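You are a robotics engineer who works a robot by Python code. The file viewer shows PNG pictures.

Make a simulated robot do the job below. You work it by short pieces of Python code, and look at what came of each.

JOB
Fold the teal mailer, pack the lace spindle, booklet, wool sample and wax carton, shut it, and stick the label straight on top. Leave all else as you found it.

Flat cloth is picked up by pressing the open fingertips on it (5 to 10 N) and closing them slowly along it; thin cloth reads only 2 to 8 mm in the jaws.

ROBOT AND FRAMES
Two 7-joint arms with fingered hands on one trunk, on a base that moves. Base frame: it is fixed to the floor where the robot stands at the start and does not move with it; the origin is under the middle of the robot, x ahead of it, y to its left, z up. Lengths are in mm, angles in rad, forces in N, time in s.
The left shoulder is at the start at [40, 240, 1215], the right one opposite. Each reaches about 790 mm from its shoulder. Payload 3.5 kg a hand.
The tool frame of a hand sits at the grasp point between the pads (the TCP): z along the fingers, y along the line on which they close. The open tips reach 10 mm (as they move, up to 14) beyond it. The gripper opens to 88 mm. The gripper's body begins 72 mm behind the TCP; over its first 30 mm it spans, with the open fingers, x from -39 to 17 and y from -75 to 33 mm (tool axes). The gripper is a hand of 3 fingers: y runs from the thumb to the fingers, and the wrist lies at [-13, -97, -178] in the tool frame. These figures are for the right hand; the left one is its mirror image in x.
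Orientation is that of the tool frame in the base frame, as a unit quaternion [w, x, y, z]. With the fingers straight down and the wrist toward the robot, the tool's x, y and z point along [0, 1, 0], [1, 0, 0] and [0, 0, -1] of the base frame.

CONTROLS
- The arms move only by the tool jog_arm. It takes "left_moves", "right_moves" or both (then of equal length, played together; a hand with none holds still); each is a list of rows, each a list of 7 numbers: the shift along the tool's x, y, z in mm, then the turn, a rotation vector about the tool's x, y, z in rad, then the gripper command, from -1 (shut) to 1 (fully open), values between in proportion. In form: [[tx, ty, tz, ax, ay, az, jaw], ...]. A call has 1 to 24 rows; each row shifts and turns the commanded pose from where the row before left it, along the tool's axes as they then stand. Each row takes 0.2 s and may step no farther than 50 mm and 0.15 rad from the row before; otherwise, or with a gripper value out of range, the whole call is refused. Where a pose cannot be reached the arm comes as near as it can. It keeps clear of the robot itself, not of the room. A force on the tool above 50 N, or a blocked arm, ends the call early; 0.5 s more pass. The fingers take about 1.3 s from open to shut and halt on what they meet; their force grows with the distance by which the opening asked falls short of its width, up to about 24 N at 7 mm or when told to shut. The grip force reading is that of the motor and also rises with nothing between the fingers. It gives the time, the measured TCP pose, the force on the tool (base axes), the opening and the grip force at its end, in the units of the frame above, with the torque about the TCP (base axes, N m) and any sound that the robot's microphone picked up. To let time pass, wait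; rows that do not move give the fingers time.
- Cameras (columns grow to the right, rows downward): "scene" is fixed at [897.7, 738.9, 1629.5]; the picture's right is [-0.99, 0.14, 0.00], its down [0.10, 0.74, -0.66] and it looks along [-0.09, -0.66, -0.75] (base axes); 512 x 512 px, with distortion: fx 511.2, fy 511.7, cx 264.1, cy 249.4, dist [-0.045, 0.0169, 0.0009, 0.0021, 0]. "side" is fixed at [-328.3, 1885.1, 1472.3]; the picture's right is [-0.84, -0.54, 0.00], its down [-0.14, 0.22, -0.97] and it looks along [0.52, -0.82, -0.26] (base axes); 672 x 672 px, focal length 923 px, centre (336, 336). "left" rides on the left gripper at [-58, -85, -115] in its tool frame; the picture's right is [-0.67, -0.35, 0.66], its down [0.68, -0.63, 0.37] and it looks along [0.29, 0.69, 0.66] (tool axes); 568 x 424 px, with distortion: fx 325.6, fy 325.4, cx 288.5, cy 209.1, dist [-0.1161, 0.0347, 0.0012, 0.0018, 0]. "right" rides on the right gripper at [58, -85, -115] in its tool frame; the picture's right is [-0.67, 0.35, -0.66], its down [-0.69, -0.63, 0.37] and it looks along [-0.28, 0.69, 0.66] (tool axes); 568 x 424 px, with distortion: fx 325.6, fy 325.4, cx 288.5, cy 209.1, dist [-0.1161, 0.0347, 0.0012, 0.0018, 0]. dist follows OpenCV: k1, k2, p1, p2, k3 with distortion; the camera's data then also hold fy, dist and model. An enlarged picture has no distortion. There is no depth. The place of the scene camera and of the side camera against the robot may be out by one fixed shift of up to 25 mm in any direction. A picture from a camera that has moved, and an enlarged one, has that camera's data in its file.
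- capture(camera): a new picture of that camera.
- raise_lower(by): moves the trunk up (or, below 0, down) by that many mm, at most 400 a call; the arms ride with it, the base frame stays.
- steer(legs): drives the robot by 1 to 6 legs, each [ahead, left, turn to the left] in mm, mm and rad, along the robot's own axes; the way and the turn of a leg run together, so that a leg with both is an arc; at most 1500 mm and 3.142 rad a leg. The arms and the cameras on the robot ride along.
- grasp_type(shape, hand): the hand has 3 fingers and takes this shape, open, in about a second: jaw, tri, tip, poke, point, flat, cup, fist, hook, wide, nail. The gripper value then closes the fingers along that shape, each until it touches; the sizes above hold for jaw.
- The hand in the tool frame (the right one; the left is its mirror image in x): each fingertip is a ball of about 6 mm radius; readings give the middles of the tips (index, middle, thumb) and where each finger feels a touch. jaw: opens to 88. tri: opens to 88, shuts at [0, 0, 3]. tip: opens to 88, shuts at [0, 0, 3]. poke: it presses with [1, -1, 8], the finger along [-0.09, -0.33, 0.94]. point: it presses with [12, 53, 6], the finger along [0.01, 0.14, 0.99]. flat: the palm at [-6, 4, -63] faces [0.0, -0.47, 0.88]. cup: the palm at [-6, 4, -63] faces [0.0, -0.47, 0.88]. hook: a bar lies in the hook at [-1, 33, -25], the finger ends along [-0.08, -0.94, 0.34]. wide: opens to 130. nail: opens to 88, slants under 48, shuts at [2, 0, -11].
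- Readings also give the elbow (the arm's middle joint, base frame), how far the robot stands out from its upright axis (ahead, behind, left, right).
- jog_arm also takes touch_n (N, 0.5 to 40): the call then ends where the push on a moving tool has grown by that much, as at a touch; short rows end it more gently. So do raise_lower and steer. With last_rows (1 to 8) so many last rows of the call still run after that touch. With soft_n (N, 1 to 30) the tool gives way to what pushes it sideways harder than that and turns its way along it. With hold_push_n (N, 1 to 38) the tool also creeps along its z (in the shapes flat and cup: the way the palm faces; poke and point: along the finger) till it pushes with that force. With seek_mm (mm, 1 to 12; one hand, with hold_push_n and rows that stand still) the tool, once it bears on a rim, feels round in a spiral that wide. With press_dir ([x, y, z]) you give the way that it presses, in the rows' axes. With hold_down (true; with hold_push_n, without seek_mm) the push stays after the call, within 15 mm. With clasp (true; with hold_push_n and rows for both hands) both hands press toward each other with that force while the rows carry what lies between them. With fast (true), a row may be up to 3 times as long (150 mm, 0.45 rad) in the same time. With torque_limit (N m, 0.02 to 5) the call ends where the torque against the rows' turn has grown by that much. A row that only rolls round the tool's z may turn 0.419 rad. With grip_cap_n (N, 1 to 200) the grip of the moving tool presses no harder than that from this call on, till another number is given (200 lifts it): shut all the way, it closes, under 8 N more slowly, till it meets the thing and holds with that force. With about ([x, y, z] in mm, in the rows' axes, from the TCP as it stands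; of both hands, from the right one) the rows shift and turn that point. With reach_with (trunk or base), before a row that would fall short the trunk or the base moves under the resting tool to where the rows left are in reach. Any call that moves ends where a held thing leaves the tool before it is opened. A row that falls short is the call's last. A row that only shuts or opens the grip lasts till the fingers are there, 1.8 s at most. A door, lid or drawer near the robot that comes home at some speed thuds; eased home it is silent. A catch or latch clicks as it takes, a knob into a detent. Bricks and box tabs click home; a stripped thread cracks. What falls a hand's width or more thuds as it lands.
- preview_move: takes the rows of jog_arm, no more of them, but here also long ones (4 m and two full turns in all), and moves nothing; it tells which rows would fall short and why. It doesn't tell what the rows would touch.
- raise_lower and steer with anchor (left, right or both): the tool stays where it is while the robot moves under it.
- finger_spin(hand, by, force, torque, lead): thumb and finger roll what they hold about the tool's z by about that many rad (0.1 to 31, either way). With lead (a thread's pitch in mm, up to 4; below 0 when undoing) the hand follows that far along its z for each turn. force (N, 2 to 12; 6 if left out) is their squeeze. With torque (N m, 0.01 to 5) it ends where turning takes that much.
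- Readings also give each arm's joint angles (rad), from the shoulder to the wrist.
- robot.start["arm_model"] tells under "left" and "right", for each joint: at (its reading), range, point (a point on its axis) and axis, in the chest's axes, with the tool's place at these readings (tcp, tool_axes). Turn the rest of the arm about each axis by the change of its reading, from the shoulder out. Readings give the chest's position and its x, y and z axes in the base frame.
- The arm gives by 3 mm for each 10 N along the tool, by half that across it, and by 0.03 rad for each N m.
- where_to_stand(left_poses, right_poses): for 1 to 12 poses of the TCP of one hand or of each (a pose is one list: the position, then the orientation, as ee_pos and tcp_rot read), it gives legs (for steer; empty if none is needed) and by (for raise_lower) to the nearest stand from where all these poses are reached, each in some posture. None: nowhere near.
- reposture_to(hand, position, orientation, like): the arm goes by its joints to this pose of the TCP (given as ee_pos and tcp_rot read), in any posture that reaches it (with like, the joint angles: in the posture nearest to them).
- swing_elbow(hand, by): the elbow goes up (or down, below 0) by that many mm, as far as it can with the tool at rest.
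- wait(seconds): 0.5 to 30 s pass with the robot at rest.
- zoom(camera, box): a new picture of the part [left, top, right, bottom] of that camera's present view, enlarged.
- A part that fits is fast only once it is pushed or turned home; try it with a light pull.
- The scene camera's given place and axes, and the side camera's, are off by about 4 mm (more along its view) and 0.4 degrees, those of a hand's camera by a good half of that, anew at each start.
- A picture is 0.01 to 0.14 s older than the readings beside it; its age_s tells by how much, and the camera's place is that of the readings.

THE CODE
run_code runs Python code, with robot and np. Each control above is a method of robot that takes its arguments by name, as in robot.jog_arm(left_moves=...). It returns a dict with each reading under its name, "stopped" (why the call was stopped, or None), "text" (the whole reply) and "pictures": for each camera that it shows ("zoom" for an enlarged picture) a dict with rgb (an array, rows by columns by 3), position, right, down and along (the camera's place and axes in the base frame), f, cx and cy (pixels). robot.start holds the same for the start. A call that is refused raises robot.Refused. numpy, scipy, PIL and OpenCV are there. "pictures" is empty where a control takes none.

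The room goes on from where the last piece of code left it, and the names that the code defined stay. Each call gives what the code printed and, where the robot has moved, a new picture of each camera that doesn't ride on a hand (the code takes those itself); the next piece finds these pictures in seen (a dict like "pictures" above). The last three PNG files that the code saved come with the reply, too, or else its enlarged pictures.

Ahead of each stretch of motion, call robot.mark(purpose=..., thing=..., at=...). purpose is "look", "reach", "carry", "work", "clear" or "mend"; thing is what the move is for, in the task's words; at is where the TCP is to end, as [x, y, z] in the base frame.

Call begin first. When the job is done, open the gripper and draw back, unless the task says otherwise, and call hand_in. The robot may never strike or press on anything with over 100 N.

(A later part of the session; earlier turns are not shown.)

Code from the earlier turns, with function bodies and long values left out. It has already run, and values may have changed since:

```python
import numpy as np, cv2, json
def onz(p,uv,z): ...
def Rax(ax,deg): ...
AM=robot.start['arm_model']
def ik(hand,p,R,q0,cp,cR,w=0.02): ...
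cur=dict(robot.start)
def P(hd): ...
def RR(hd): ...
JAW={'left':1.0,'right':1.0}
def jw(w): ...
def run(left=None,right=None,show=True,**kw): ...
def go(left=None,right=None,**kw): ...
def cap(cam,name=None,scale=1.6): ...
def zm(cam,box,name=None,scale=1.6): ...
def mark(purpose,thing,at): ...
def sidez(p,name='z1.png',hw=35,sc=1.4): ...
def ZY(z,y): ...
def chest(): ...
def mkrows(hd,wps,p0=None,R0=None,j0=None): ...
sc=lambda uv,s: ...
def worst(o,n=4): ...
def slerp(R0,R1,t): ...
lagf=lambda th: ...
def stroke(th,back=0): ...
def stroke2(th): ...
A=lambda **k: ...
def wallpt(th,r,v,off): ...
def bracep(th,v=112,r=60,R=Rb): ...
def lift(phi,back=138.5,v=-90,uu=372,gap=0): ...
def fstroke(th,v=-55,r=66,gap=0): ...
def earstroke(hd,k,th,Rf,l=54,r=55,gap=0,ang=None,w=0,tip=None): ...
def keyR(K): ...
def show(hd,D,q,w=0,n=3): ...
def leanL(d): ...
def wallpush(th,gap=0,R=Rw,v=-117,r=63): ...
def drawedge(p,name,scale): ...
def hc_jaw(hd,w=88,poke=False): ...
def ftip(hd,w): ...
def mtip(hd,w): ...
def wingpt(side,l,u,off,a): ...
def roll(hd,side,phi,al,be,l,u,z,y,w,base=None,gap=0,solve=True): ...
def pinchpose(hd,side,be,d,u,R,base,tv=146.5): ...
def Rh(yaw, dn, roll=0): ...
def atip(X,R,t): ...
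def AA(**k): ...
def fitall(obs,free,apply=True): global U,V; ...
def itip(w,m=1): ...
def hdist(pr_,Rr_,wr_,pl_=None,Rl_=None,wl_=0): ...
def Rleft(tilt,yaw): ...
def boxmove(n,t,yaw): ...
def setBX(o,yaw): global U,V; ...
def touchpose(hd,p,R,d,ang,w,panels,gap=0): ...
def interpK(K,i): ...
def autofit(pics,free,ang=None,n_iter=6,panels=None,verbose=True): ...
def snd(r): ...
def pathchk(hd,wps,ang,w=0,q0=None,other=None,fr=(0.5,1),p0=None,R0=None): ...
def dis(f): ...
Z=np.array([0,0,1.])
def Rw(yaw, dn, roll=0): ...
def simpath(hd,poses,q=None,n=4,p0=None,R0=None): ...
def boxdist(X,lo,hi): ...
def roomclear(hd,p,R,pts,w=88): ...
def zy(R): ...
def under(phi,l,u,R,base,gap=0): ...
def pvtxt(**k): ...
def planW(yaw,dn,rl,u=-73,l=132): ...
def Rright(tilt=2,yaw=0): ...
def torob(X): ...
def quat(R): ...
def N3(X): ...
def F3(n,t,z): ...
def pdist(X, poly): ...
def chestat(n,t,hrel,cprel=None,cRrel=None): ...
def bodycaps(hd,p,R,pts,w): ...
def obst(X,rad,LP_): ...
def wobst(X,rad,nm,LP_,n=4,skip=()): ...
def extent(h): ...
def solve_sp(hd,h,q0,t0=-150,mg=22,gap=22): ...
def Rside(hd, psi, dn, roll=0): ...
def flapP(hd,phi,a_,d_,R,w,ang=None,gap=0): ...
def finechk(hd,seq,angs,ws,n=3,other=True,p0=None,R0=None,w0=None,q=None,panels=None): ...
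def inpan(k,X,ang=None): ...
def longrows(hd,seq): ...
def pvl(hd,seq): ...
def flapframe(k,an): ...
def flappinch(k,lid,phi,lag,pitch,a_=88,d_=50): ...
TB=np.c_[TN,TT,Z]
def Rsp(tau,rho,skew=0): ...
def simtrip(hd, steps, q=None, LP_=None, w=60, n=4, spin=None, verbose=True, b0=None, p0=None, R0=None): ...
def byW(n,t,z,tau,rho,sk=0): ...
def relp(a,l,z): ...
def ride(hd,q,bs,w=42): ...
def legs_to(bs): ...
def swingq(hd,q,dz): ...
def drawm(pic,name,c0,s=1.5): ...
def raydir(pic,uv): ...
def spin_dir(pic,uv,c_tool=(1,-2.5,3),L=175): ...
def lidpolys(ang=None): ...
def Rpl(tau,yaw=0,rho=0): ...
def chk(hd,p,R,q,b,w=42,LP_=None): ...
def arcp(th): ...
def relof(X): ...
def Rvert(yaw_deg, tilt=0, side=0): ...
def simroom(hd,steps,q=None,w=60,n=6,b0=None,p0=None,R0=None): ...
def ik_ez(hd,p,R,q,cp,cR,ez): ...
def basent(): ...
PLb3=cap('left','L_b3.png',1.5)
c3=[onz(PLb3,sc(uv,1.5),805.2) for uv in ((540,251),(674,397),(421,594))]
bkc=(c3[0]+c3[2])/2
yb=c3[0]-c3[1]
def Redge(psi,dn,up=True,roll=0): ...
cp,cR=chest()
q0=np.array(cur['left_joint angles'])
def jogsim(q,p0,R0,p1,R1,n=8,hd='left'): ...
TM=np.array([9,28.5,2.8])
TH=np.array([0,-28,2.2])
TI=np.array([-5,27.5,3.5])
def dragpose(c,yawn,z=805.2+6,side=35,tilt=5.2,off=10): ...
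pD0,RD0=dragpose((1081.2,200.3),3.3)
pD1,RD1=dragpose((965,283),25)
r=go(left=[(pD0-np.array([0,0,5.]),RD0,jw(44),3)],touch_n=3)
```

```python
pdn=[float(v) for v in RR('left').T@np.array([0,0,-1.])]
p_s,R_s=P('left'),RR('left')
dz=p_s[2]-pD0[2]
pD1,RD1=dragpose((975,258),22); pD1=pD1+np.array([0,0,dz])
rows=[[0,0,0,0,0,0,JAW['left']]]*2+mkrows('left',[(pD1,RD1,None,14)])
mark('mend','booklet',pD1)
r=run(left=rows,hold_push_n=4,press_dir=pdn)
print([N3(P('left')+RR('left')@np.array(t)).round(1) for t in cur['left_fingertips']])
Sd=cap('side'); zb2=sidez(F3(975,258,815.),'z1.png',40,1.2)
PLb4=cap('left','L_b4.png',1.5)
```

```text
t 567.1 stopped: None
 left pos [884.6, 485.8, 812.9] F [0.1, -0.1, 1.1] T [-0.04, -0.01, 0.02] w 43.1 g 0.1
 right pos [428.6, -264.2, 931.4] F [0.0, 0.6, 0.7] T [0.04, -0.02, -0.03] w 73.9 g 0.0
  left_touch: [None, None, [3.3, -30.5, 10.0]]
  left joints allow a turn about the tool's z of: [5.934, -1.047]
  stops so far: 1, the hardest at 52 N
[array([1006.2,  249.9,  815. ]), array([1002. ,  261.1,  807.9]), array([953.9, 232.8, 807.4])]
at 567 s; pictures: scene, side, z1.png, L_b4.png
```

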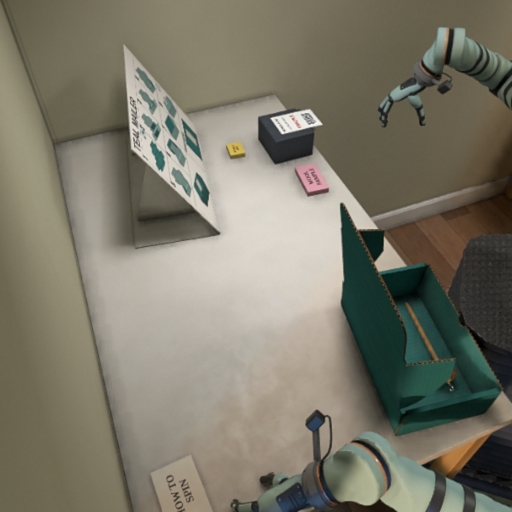

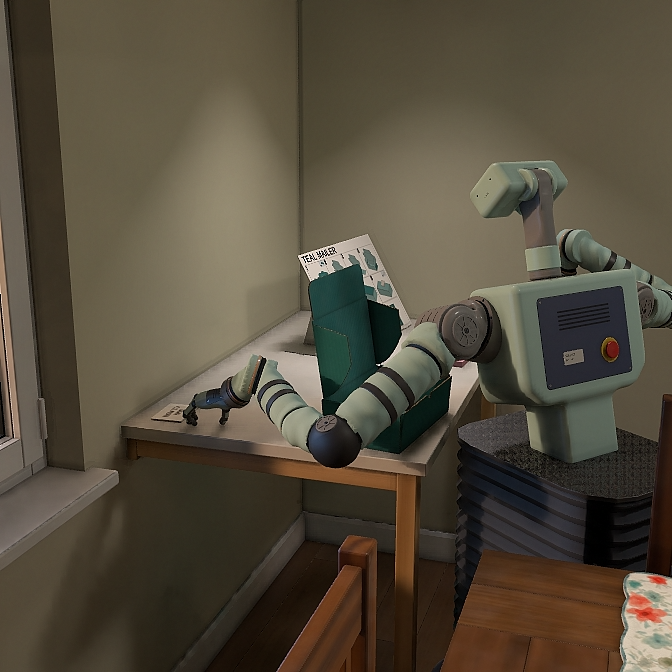

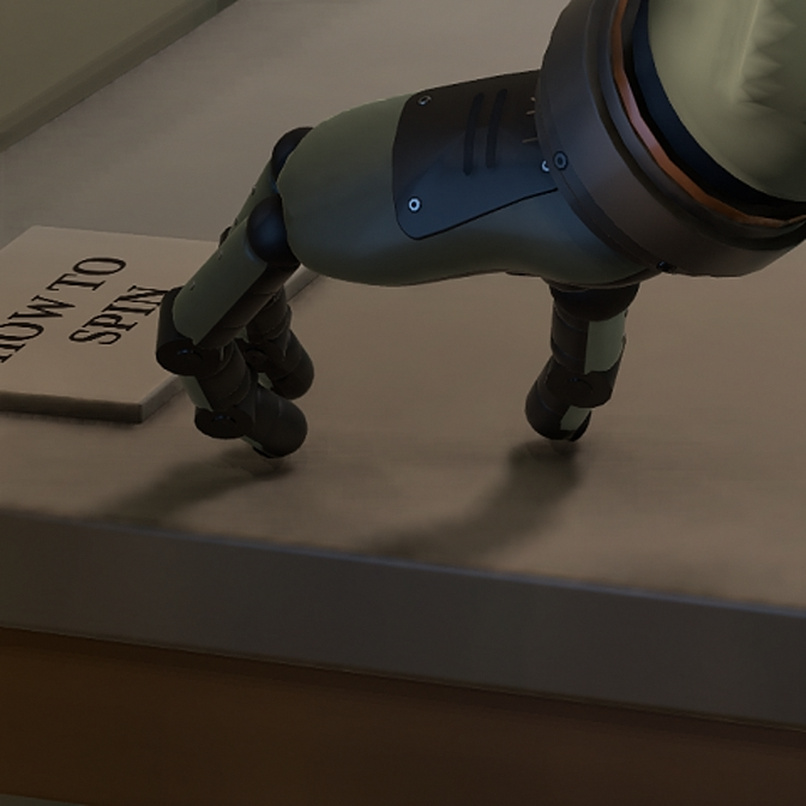

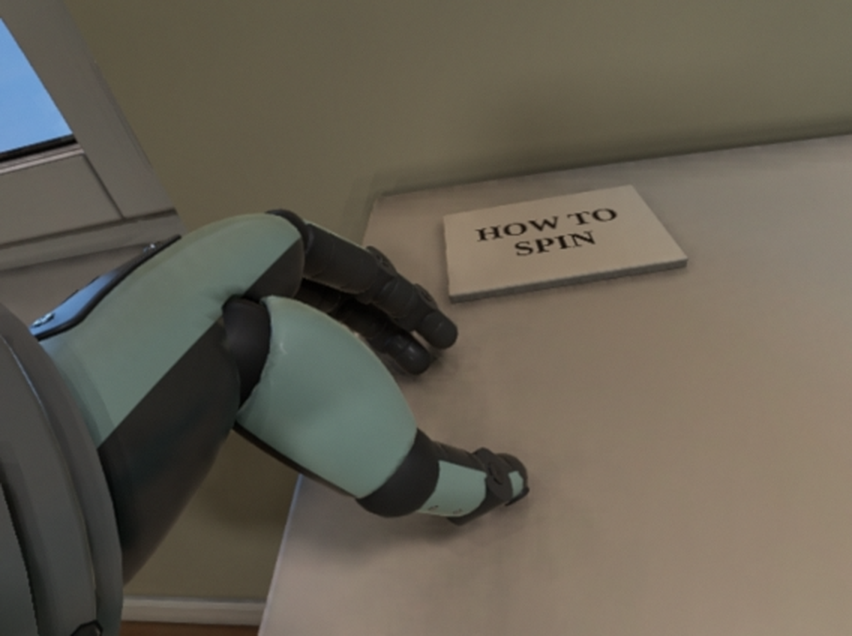

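```python
c3=[onz(PLb4,sc(uv,1.5),805.2) for uv in ((444,215),(633,184),(687,260),(449,295))]
print(np.round([N3(c) for c in c3],1))
Sc=cap('scene'); zb=zm('scene',[130,432,230,512],'z2.png',1.6)
Rbk=Rvert(18.0,0.0); pbk=F3(1081.5,196,809.6)+Rbk@np.array([0,1.0,0])
def pinchdrag(c,yawn,off=4):
    a=np.radians(yawn); R=Rvert(14.7+yawn,0)
    return F3(c[0]+off*np.sin(a),c[1]-off*np.cos(a),809.6)+R@np.array([0,1.0,0]),R
print(cur['left_joint angles'])
simtrip('left',[('up',None,(P('left')+np.array([0,0,15.]),RR('left'))),('ab',None,(pbk+np.array([0,0,12.]),Rbk)),('dn',None,(pbk,Rbk)),('drag',None,pinchdrag((965,283),25))],w=76,n=6)
```

```text
[[1116.4  254.3  805.2]
 [1122.2  152.1  805.2]
 [1050.   149.4  805.2]
 [1045.5  250.4  805.2]]
[-0.079, 1.021, 0.393, 1.939, 0.85, -1.152, 1.805]
up e 0 [-0.07  1.05  0.41  1.95  0.9  -1.19  1.82] tcp [979. 245. 828.] elb [624. 497. 909.] wr [835. 308. 956.] | ('cam/card', 514.9) ('i2/wall', 126.1) ('t3/table', 3.7) ('wrist/lid', 70.5)
ab e 0 [ 0.77  1.15 -0.17  1.25  1.13 -1.54  1.22] tcp [1082.  196.  822.] elb [751. 364. 955.] wr [985. 203. 999.] | ('cam/card', 425.5) ('m2/wall', 15.7) ('m3/table', 12.1) ('upper/flL', 31.3)
dn e 0 [ 0.76  1.13 -0.17  1.24  1.11 -1.51  1.21] tcp [1082.  196.  810.] elb [750. 363. 950.] wr [985. 203. 987.] | ('cam/card', 425.1) ('m2/wall', 15.7) ('m3/table', 0.1) ('upper/flL', 31.1)
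drag e 0 [ 0.19  1.32  0.1   1.82  1.28 -1.87  1.98] tcp [968. 280. 810.] elb [690. 470. 970.] wr [874. 250. 988.] | ('cam/card', 431.1) ('i2/wall', 34.8) ('m3/table', 0.1) ('upper/flL', 45.3)
at 567 s; pictures: z2.png
```

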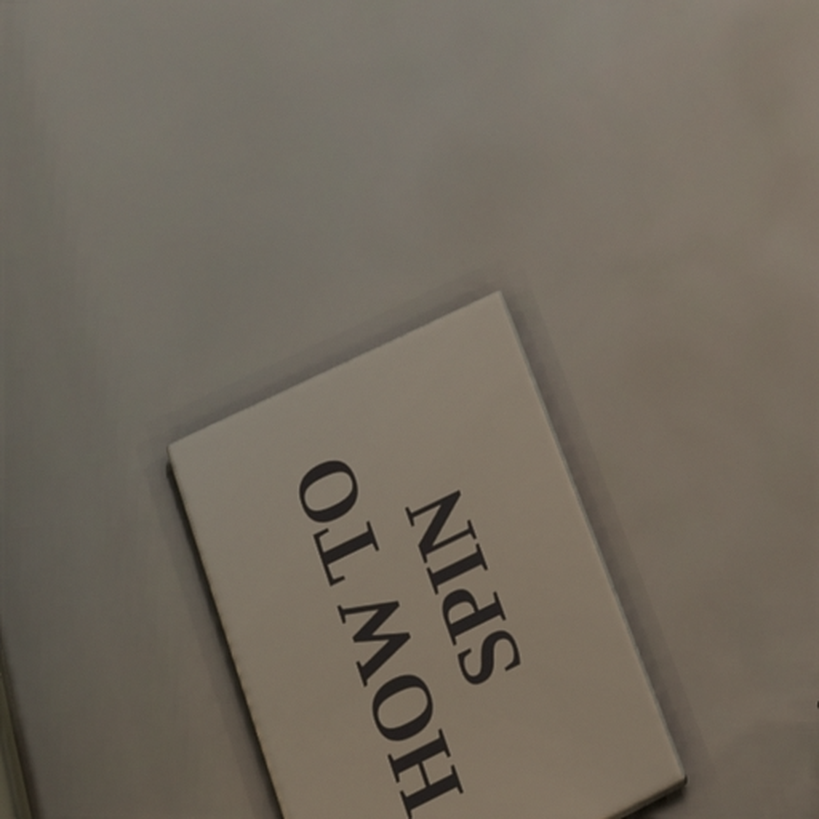

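```python
pbk=F3(1081.0,197,809.6)+Rbk@np.array([0,1.0,0])
mark('mend','booklet',pbk)
r=go(left=[(P('left')+np.array([0,0,14.])+TB@np.array([12,-6,0.]),slerp(RR('left'),Rbk,0.12),jw(50),-2),(pbk+np.array([0,0,14.]),Rbk,jw(79),22),(pbk+np.array([0,0,5.]),Rbk,jw(79),9)],show=False)
print(P('left')-pbk,r['stopped'],N3(np.array(cur['left_elbow'])))
r=go(left=[(pbk-np.array([0,0,4.]),Rbk,jw(79),2.5)],touch_n=2.5,show=False); print(P('left')-pbk,r['stopped'],r.get('left_touch'))
r=run(left=[[0,0,0,0,0,0,-1.0]]*3,grip_cap_n=3,hold_push_n=4)
print(cur['left_fingertips'],[N3(P('left')+RR('left')@np.array(t)).round(1) for t in cur['left_fingertips']])
Sd=cap('side'); zb2=sidez(np.array([993,467,815.]),'z1.png',35,1.2)
```

```text
[-0.48  1.93  5.7 ] None [749.5 371.4 966. ]
[ 0.42 -0.37 -0.4 ] stopped in row 4 (left hand): the force on the tool changed by as much as was asked; the commanded pose now lies on the row's line, as far along as the tool got [None, [5.6, 47.4, 10.6], None]
t 572.4 stopped: None
 left pos [997.0, 464.8, 808.8] F [0.4, 0.0, 4.4] T [0.0, -0.02, -0.01] w 67.9 g 3.1
 right pos [427.9, -265.2, 930.5] F [0.1, -0.4, -0.6] T [0.01, 0.0, -0.01] w 73.9 g 0.0
  left_mean force: [0.09, -0.02, 4.04]
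  left_touch: [[-4.7, 34.7, 4.9], [8.2, 38.0, 7.7], [0.1, -34.9, 5.7]]
  right_mean force: [-0.02, -0.11, 0.26]
  left joints allow a turn about the tool's z of: [1.222, -1.222]
  stops so far: 1, the hardest at 52 N
[[-5.4, 40.1, 3.5], [9.1, 39.4, 3.0], [0.1, -38.8, 2.4]] [array([1122.7,  193.6,  805.4]), array([1121.1,  208. ,  805.9]), array([1043.6,  194.4,  806.3])]
at 572 s; pictures: scene, side, z1.png
```

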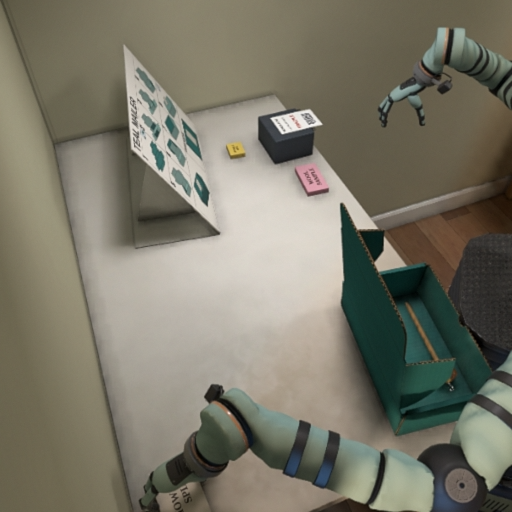

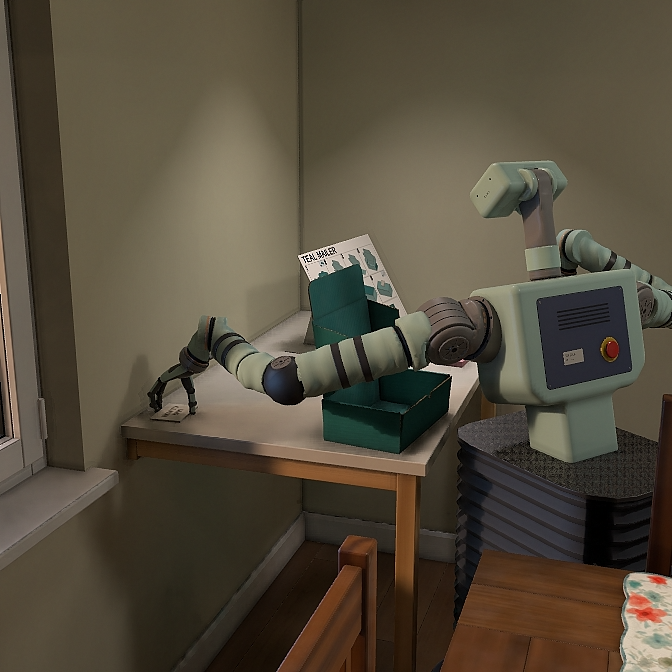

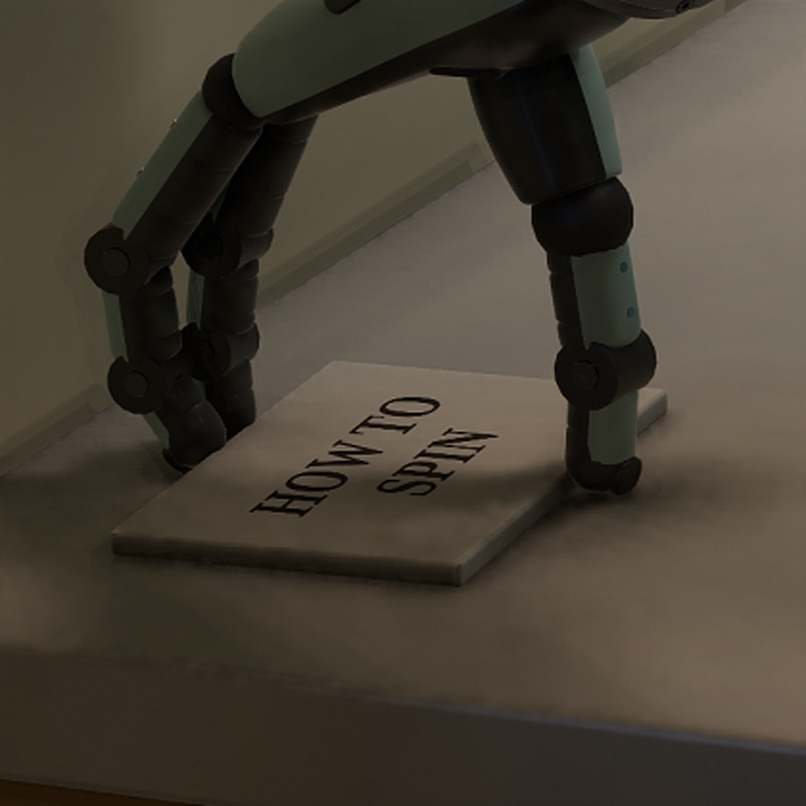

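```python
PLb5=cap('left','L_b5.png',1.5)
p1=P('left')+TB@np.array([-18,62,0.])
mark('mend','booklet',p1)
r=go(left=[(p1,None,-1,10)],hold_push_n=3.5)
print(cur['left_fingertips'],[N3(P('left')+RR('left')@np.array(t)).round(1) for t in cur['left_fingertips']])
Sd=cap('side'); zb2=sidez(F3(1063,263,815.),'z1.png',35,1.2)
PLb6=cap('left','L_b6.png',1.5)
```

```text
t 574.3 stopped: None
 left pos [963.6, 520.2, 809.4] F [0.4, -0.5, 3.3] T [0.02, -0.01, -0.01] w 67.9 g 2.9
 right pos [427.9, -265.1, 930.6] F [-0.2, -0.4, -0.5] T [0.03, -0.01, 0.0] w 73.9 g 0.0
  left_touch: [[-4.6, 35.5, 4.3], [7.7, 38.5, 6.5], [-0.3, -34.3, 5.1]]
  left joints allow a turn about the tool's z of: [1.396, -1.571]
  stops so far: 1, the hardest at 52 N
[[-5.4, 40.1, 3.5], [9.1, 39.4, 3.0], [0.1, -38.8, 2.4]] [array([1104.4,  255.4,  806. ]), array([1102.9,  269.9,  806.5]), array([1025.3,  256.6,  806.9])]
at 574 s; pictures: scene, side, L_b5.png, z1.png, L_b6.png
```

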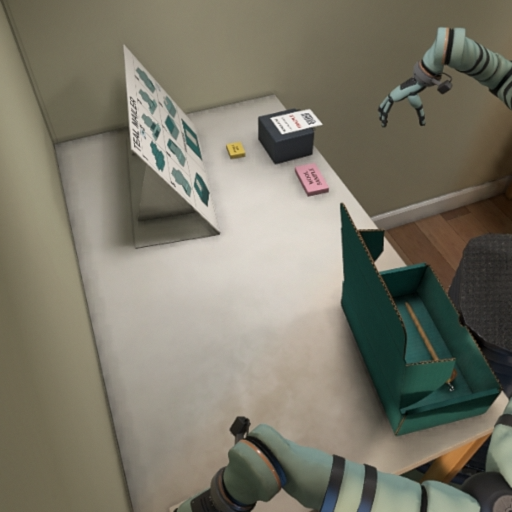

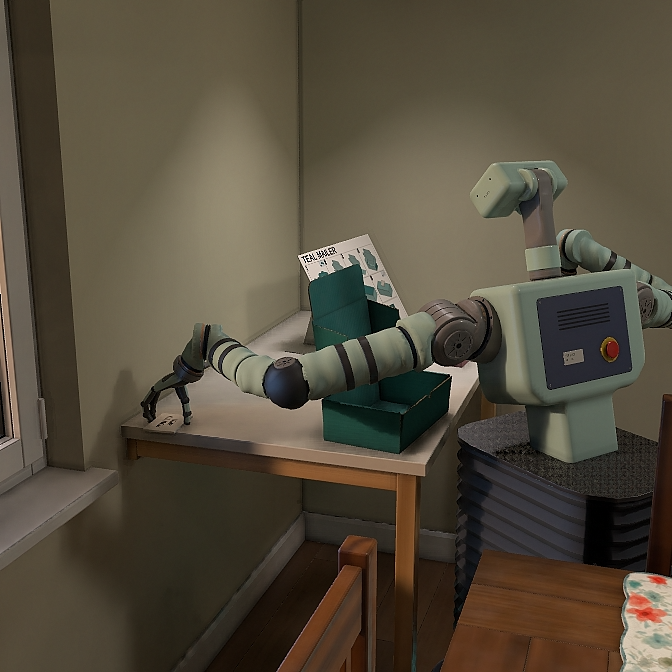

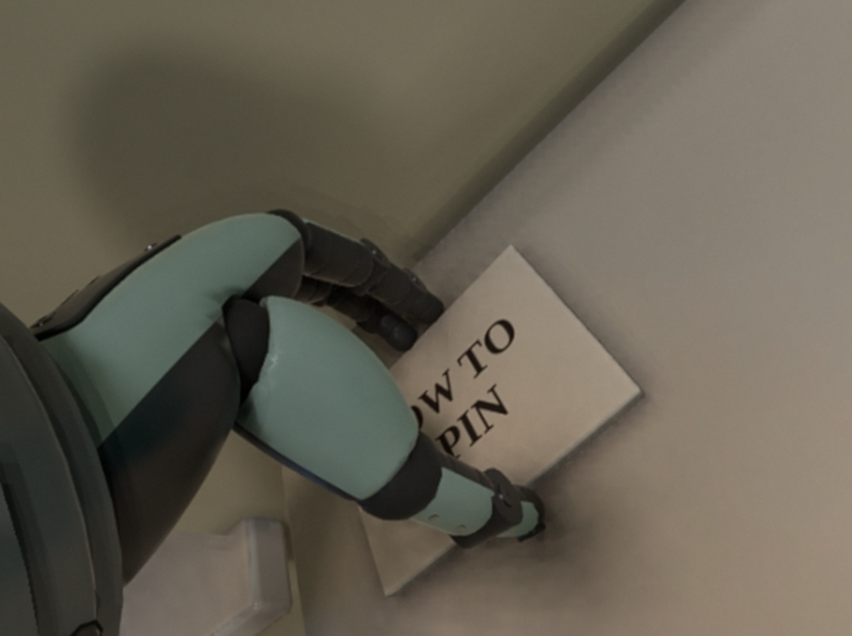

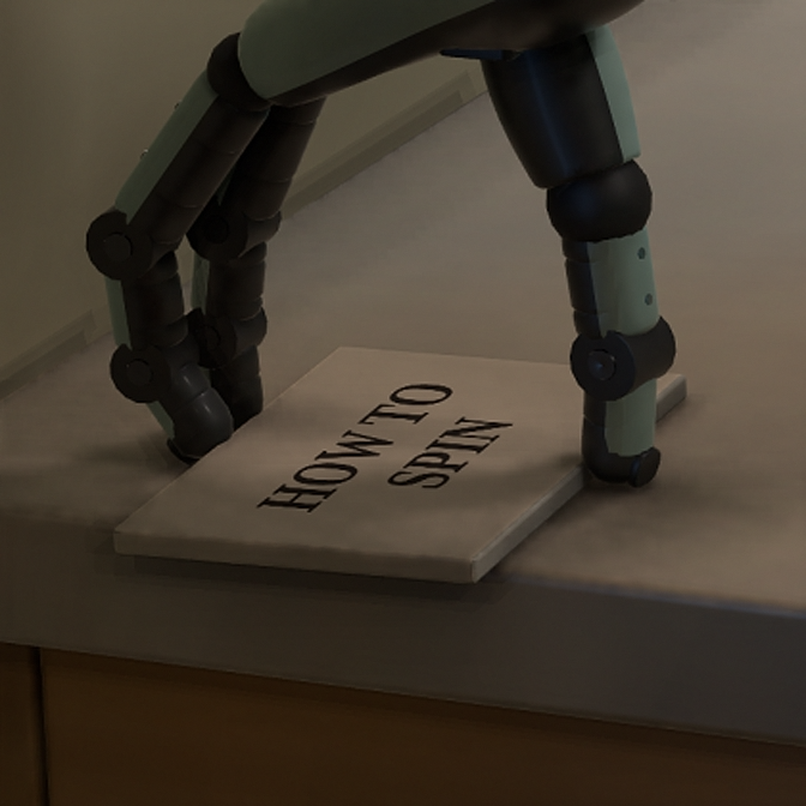

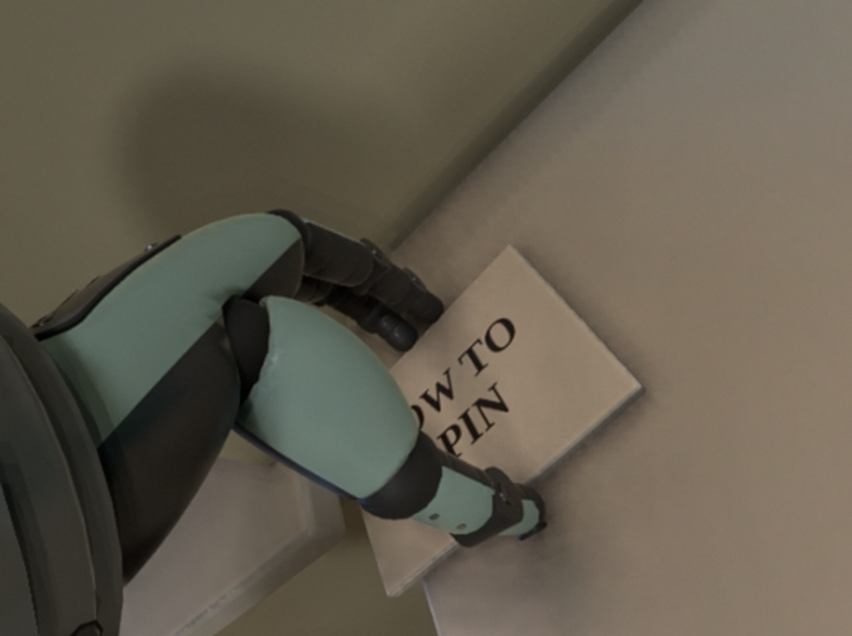

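```python
c3=[onz(PLb6,sc(uv,1.5),805.2) for uv in ((510,245),(640,386),(389,596))]
print(np.round([N3(c) for c in c3],1), N3((c3[0]+c3[2])/2))
print('edge',[N3(onz(PLb6,sc(uv,1.5),800.5)).round(1) for uv in ((426,582),(439,632))])
print('side: corners',[N3(onz(zb2,sc(uv,1.2),805.2)).round(1) for uv in ((114,531),(474,560),(686,376),(339,347))],'edge',[N3(onz(zb2,sc(uv,1.2),800.5)).round(1) for uv in ((520,572),(800,606),(5,512))])
zz=zm('left',[230,340,340,422],'z2.png',1.5)
```

```text
[[1102.6  215.3  805.2]
 [1034.3  209.5  805.2]
 [1026.   308.1  805.2]] [1064.3  261.7  805.2]
edge [array([1025.2,  296.2,  800.5]), array([1010.9,  297.1,  800.5])]
side: corners [array([1095.4,  314.4,  805.2]), array([1027.3,  307.1,  805.2]), array([1034.6,  209. ,  805.2]), array([1103.8,  215.2,  805.2])] edge [array([1022.7,  298.9,  800.5]), array([967.8, 298.3, 800.5]), array([1125.4,  301.2,  800.5])]
at 574 s; pictures: z2.png
```

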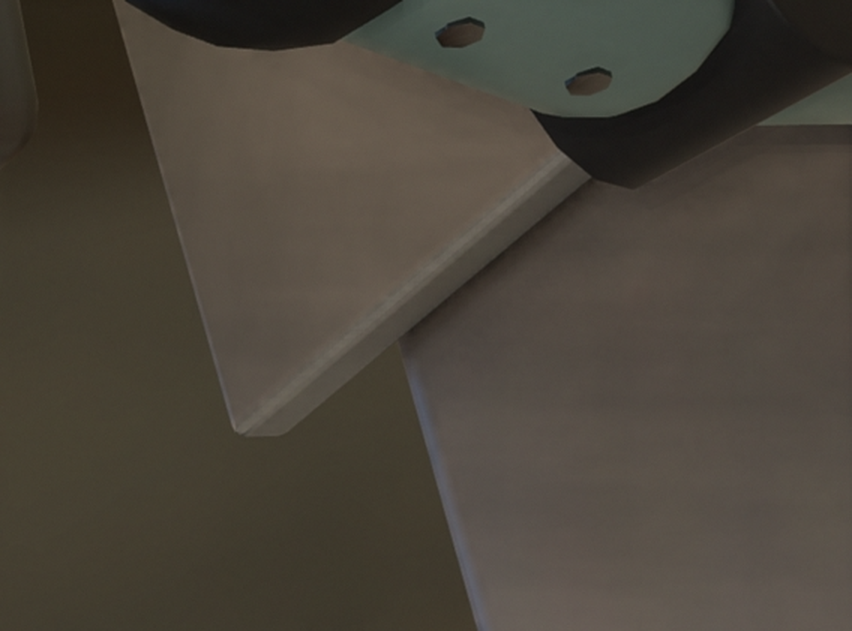

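```python
p1=P('left')+TB@np.array([-2,24,0.])
mark('mend','booklet',p1)
r=go(left=[(p1,None,-1,8)],hold_push_n=3.0,show=False); print(N3(P('left')),r['stopped'],cur['left_grip_width'])
PLb7=cap('left','L_b7.png',1.5)
c3=[onz(PLb7,sc(uv,1.5),805.2) for uv in ((510,245),(640,386),(389,596))]
print(np.round([N3(c) for c in c3],1), N3((c3[0]+c3[2])/2))
Sd=cap('side'); zb2=sidez(F3(1063,290,815.),'z1.png',35,1.2)
```

```text
[1061.5  282.2  808.9] None 67.9
[[1099.3  238.6  805.2]
 [1031.1  232.7  805.2]
 [1022.7  331.1  805.2]] [1061.   284.9  805.2]
at 575 s; pictures: scene, side, L_b7.png, z1.png
```

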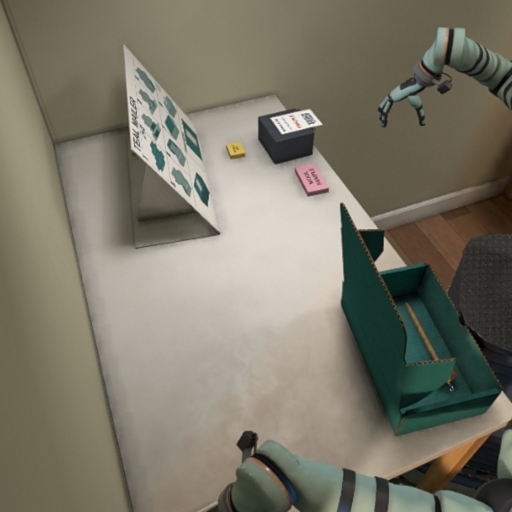

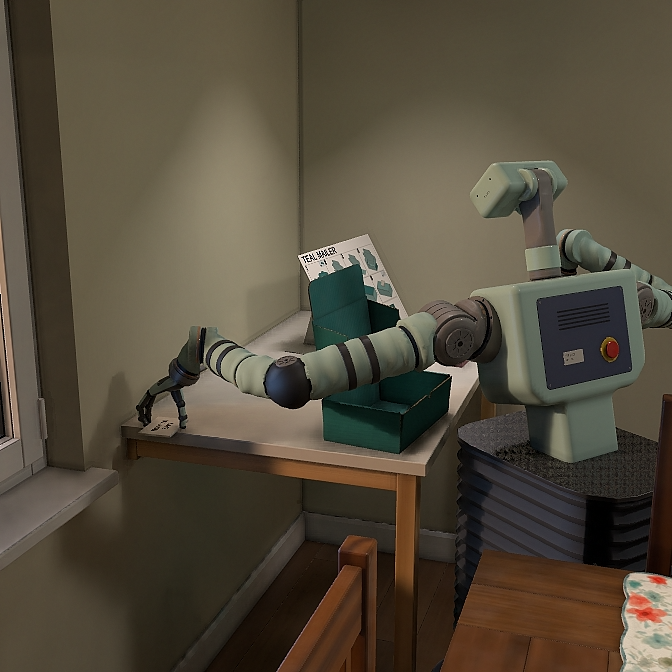

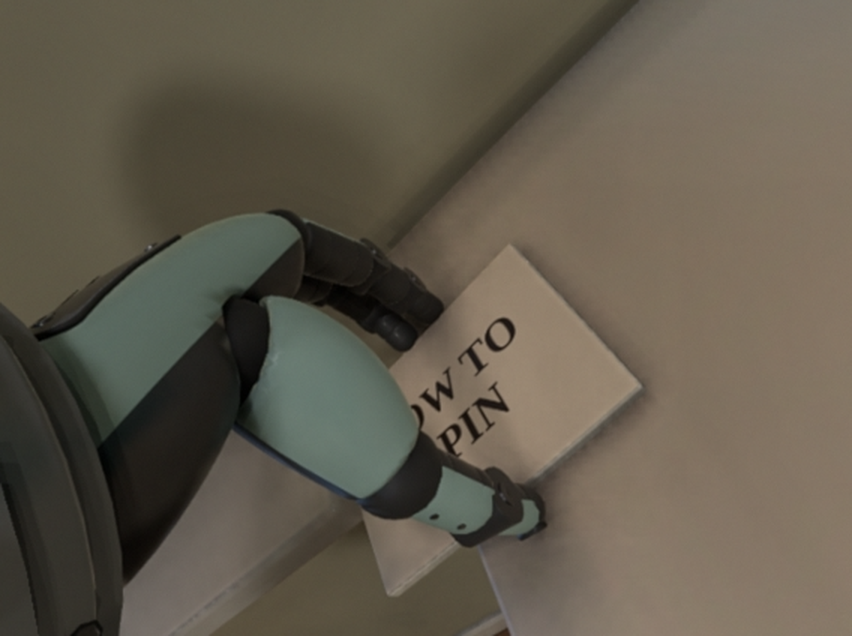

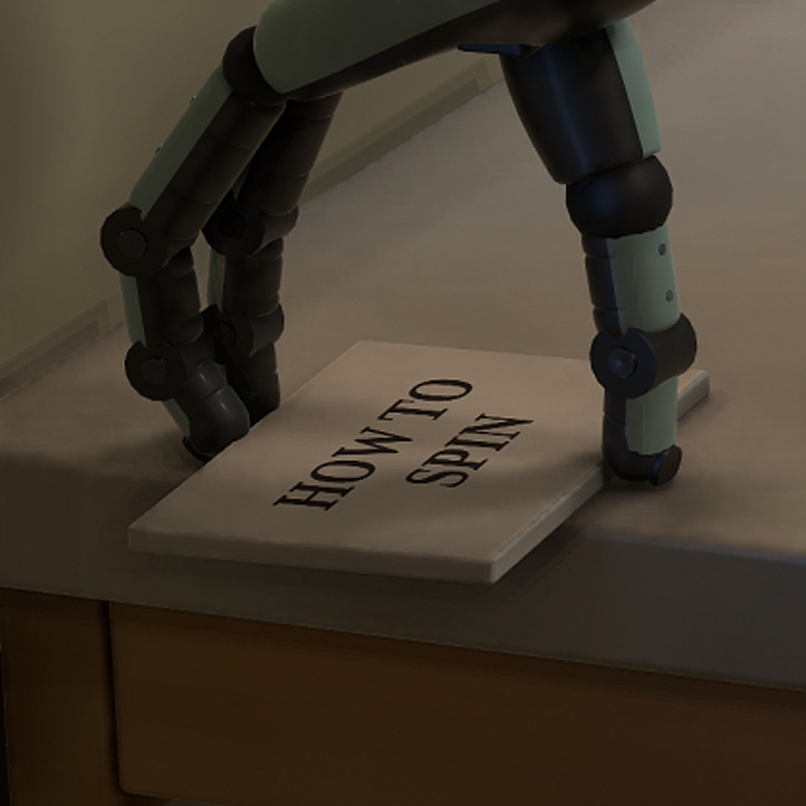

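```python
p0_=P('left'); Rb2=Rvert(18.5,0.0)
pg=F3(1059.0,310.5,805.5)
mark('mend','booklet',pg)
rows=mkrows('left',[(p0_+np.array([0,0,1.]),None,jw(79),-2),(p0_+np.array([0,0,2.5]),None,jw(79),-1),(pg+np.array([0,0,5.5]),Rb2,jw(79),10),(pg+np.array([0,0,1.0]),Rb2,jw(79),3)])
r=run(left=rows)
print(N3(P('left')),cur['left_fingertips'],[N3(P('left')+RR('left')@np.array(t)).round(1) for t in cur['left_fingertips']])
Sd=cap('side'); zb2=sidez(F3(1063,290,815.),'z1.png',35,1.2)
PLb8=cap('left','L_b8.png',1.5)
```

```text
t 578.2 stopped: None
 left pos [946.4, 569.6, 805.6] F [0.1, 0.0, 1.1] T [-0.03, 0.03, 0.01] w 79.0 g 0.0
 right pos [427.4, -264.4, 932.0] F [0.2, 0.2, 0.2] T [-0.03, -0.02, 0.0] w 73.9 g 0.1
  left joints allow a turn about the tool's z of: [1.396, -1.571]
  stops so far: 1, the hardest at 52 N
[1060.   310.8  805.6] [[-5.0, 46.2, 3.1], [9.0, 46.0, 2.5], [0.1, -45.5, 3.0]] [array([1106.4,  308.8,  802.4]), array([1105.3,  322.7,  803.1]), array([1014.5,  308. ,  802.7])]
at 578 s; pictures: scene, side, z1.png, L_b8.png
```

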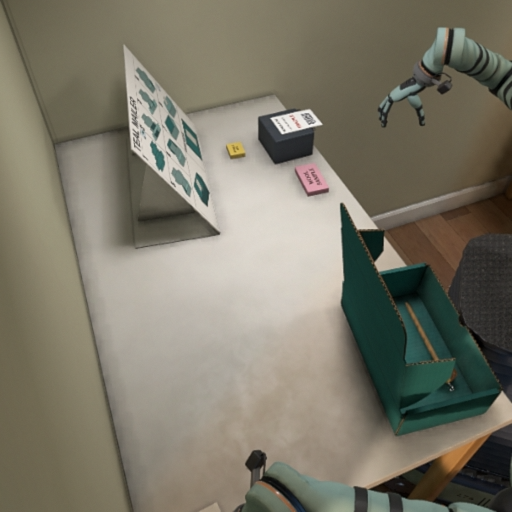

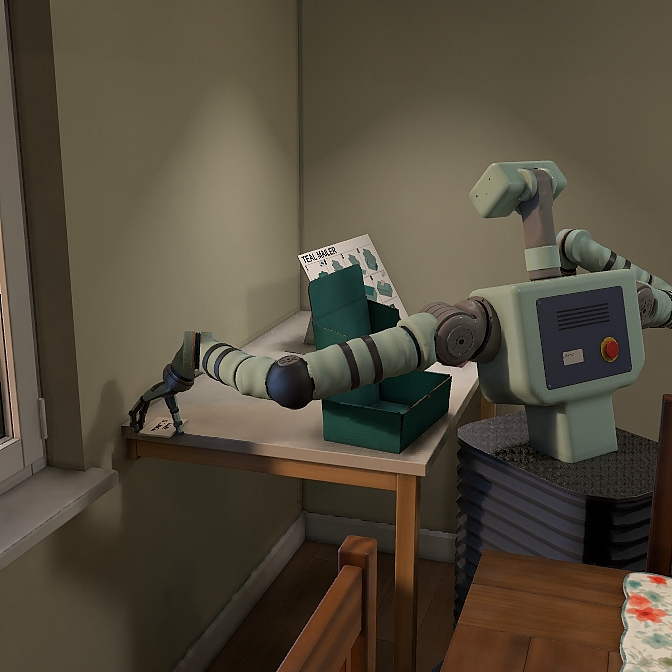

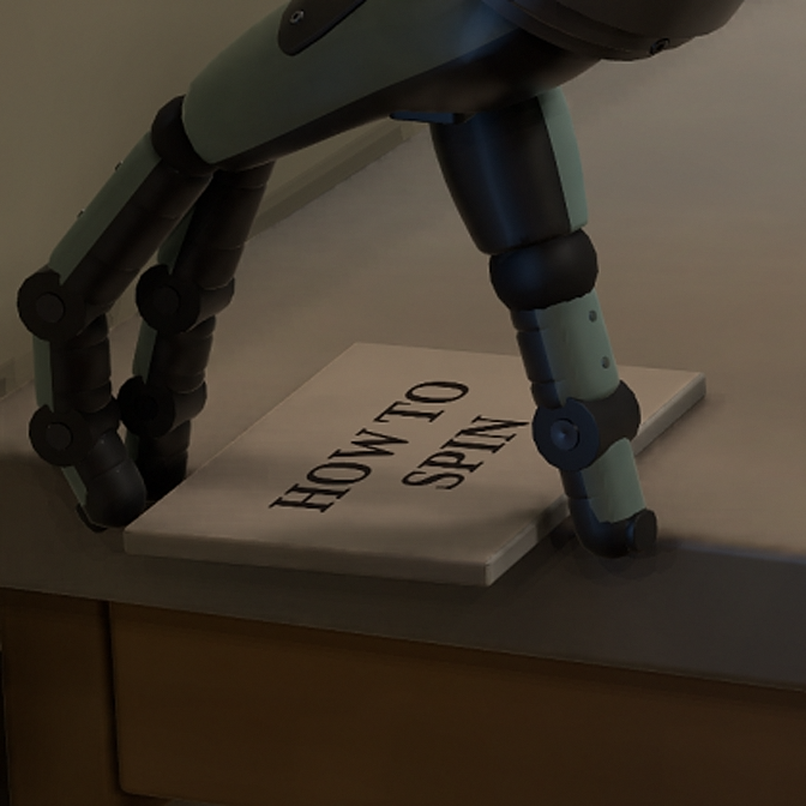

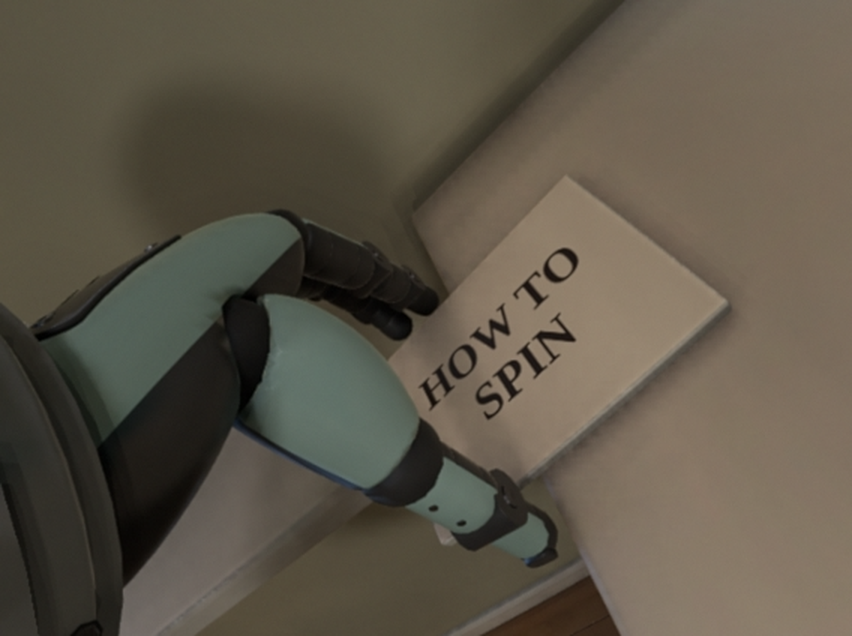

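```python
r=run(left=[[0,0,0.8,0,0,0,jw(75)],[0,0,0,0,0,0,-1.0],[0,0,0,0,0,0,-1.0],[0,0,0,0,0,0,-1.0]],grip_cap_n=5)
print(N3(P('left')),cur['left_fingertips'],[N3(P('left')+RR('left')@np.array(t)).round(1) for t in cur['left_fingertips']])
Sd=cap('side'); zb2=sidez(F3(1063,290,815.),'z1.png',35,1.2)
PLb9=cap('left','L_b9.png',1.5)
```

```text
t 579.8 stopped: None
 left pos [945.7, 569.9, 805.7] F [-0.4, -0.7, -0.6] T [-0.04, -0.01, -0.01] w 65.7 g 5.2
 right pos [427.3, -264.3, 932.1] F [-0.1, -0.4, -0.9] T [0.0, 0.0, 0.01] w 73.9 g 0.0
  left_mean force: [0.09, -0.14, 0.02]
  left_touch: [[-4.9, 33.5, 2.3], [9.2, 33.9, 3.5], [0.3, -36.2, 2.3]]
  right_mean force: [-0.05, 0.16, -0.05]
  left joints allow a turn about the tool's z of: [1.396, -1.571]
  stops so far: 1, the hardest at 52 N
[1059.4  311.3  805.7] [[-4.7, 38.2, 3.5], [8.6, 38.6, 2.9], [0.3, -40.1, 1.8]] [array([1097.8,  309. ,  802.1]), array([1097.3,  322.3,  802.7]), array([1019.3,  309. ,  804. ])]
at 580 s; pictures: scene, side, z1.png, L_b9.png
```

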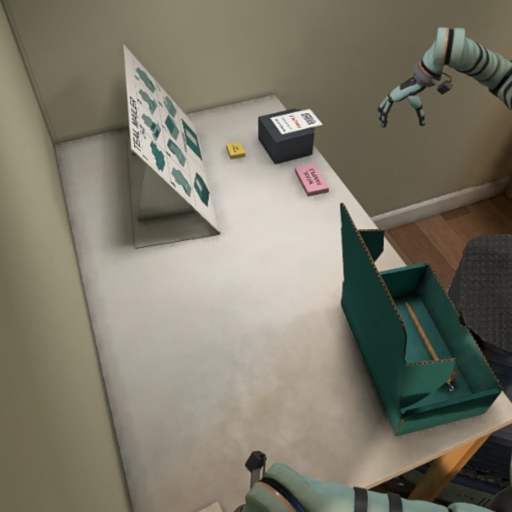

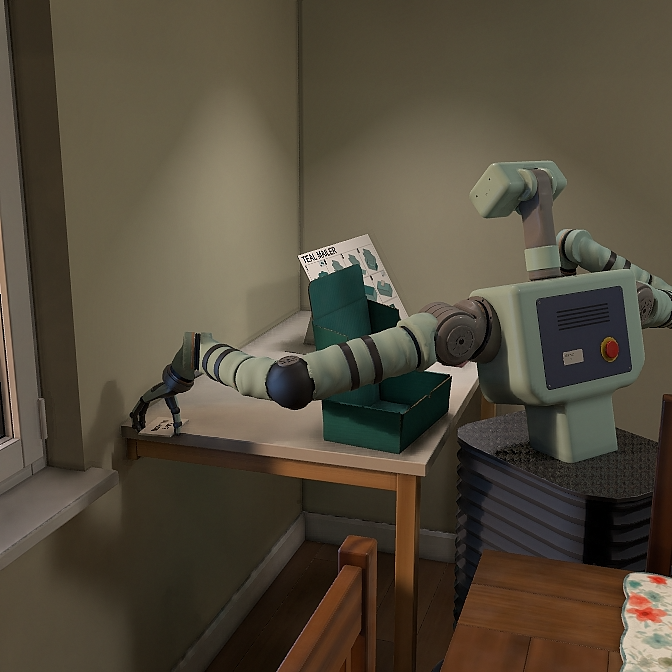

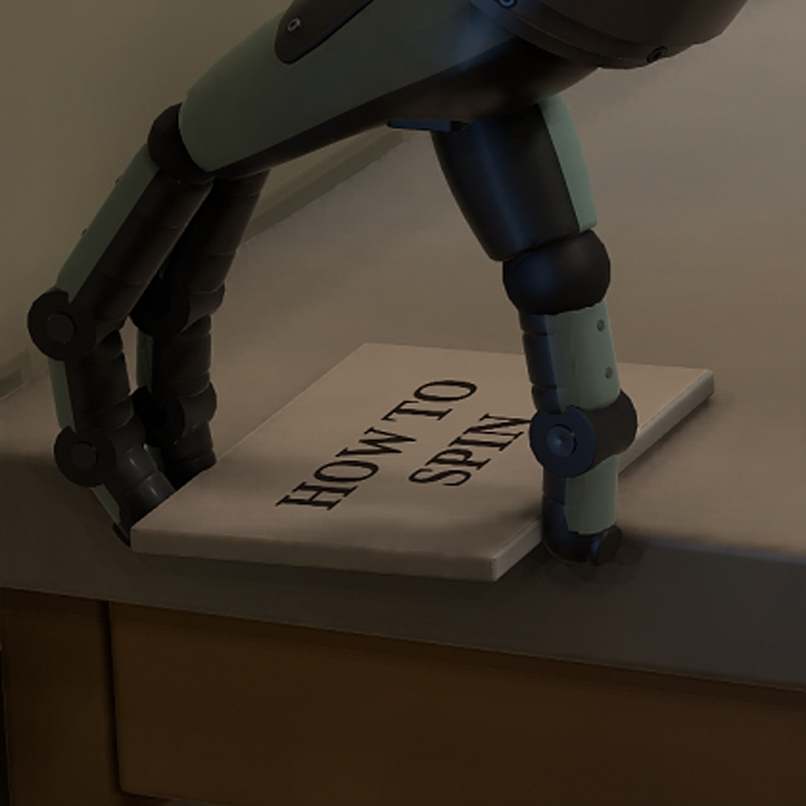

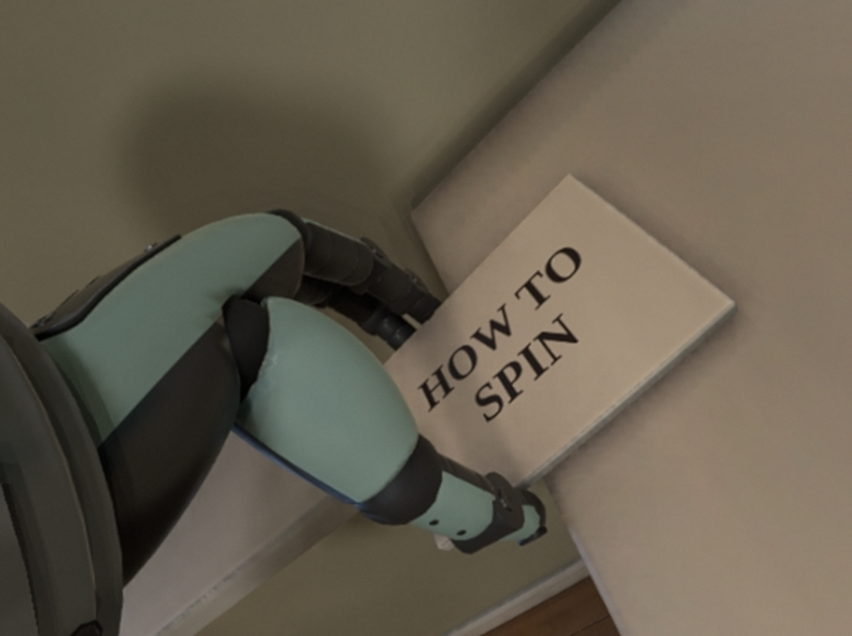

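```python
p0_=P('left')
mark('carry','booklet',p0_+TB@np.array([-40,-20,30.]))
r=go(left=[(p0_+np.array([0,0,12.]),None,-1,6),(p0_+TB@np.array([-40,-20,30.]),None,-1,12)],grip_cap_n=6)
print(N3(P('left')),cur['left_fingertips'])
Sd=cap('side'); zb2=sidez(F3(1020,270,845.),'z1.png',35,1.2)
PLb10=cap('left','L_b10.png',1.5)
```

```text
t 581.6 stopped: None
 left pos [910.8, 539.8, 833.8] F [0.8, 0.0, 0.1] T [-0.01, -0.05, 0.01] w 64.7 g 6.1
 right pos [427.1, -264.4, 932.1] F [0.3, 0.4, 0.0] T [0.01, 0.0, 0.01] w 73.9 g 0.0
  left_touch: [[-4.9, 34.4, 3.1], [9.9, 33.5, 2.3], [-0.2, -35.6, 1.4]]
  left joints allow a turn about the tool's z of: [1.92, -1.222]
  stops so far: 1, the hardest at 52 N
[1018.   291.   833.8] [[-4.7, 38.2, 3.5], [8.6, 38.6, 2.9], [0.3, -40.1, 1.8]]
at 582 s; pictures: scene, side, z1.png, L_b10.png
```

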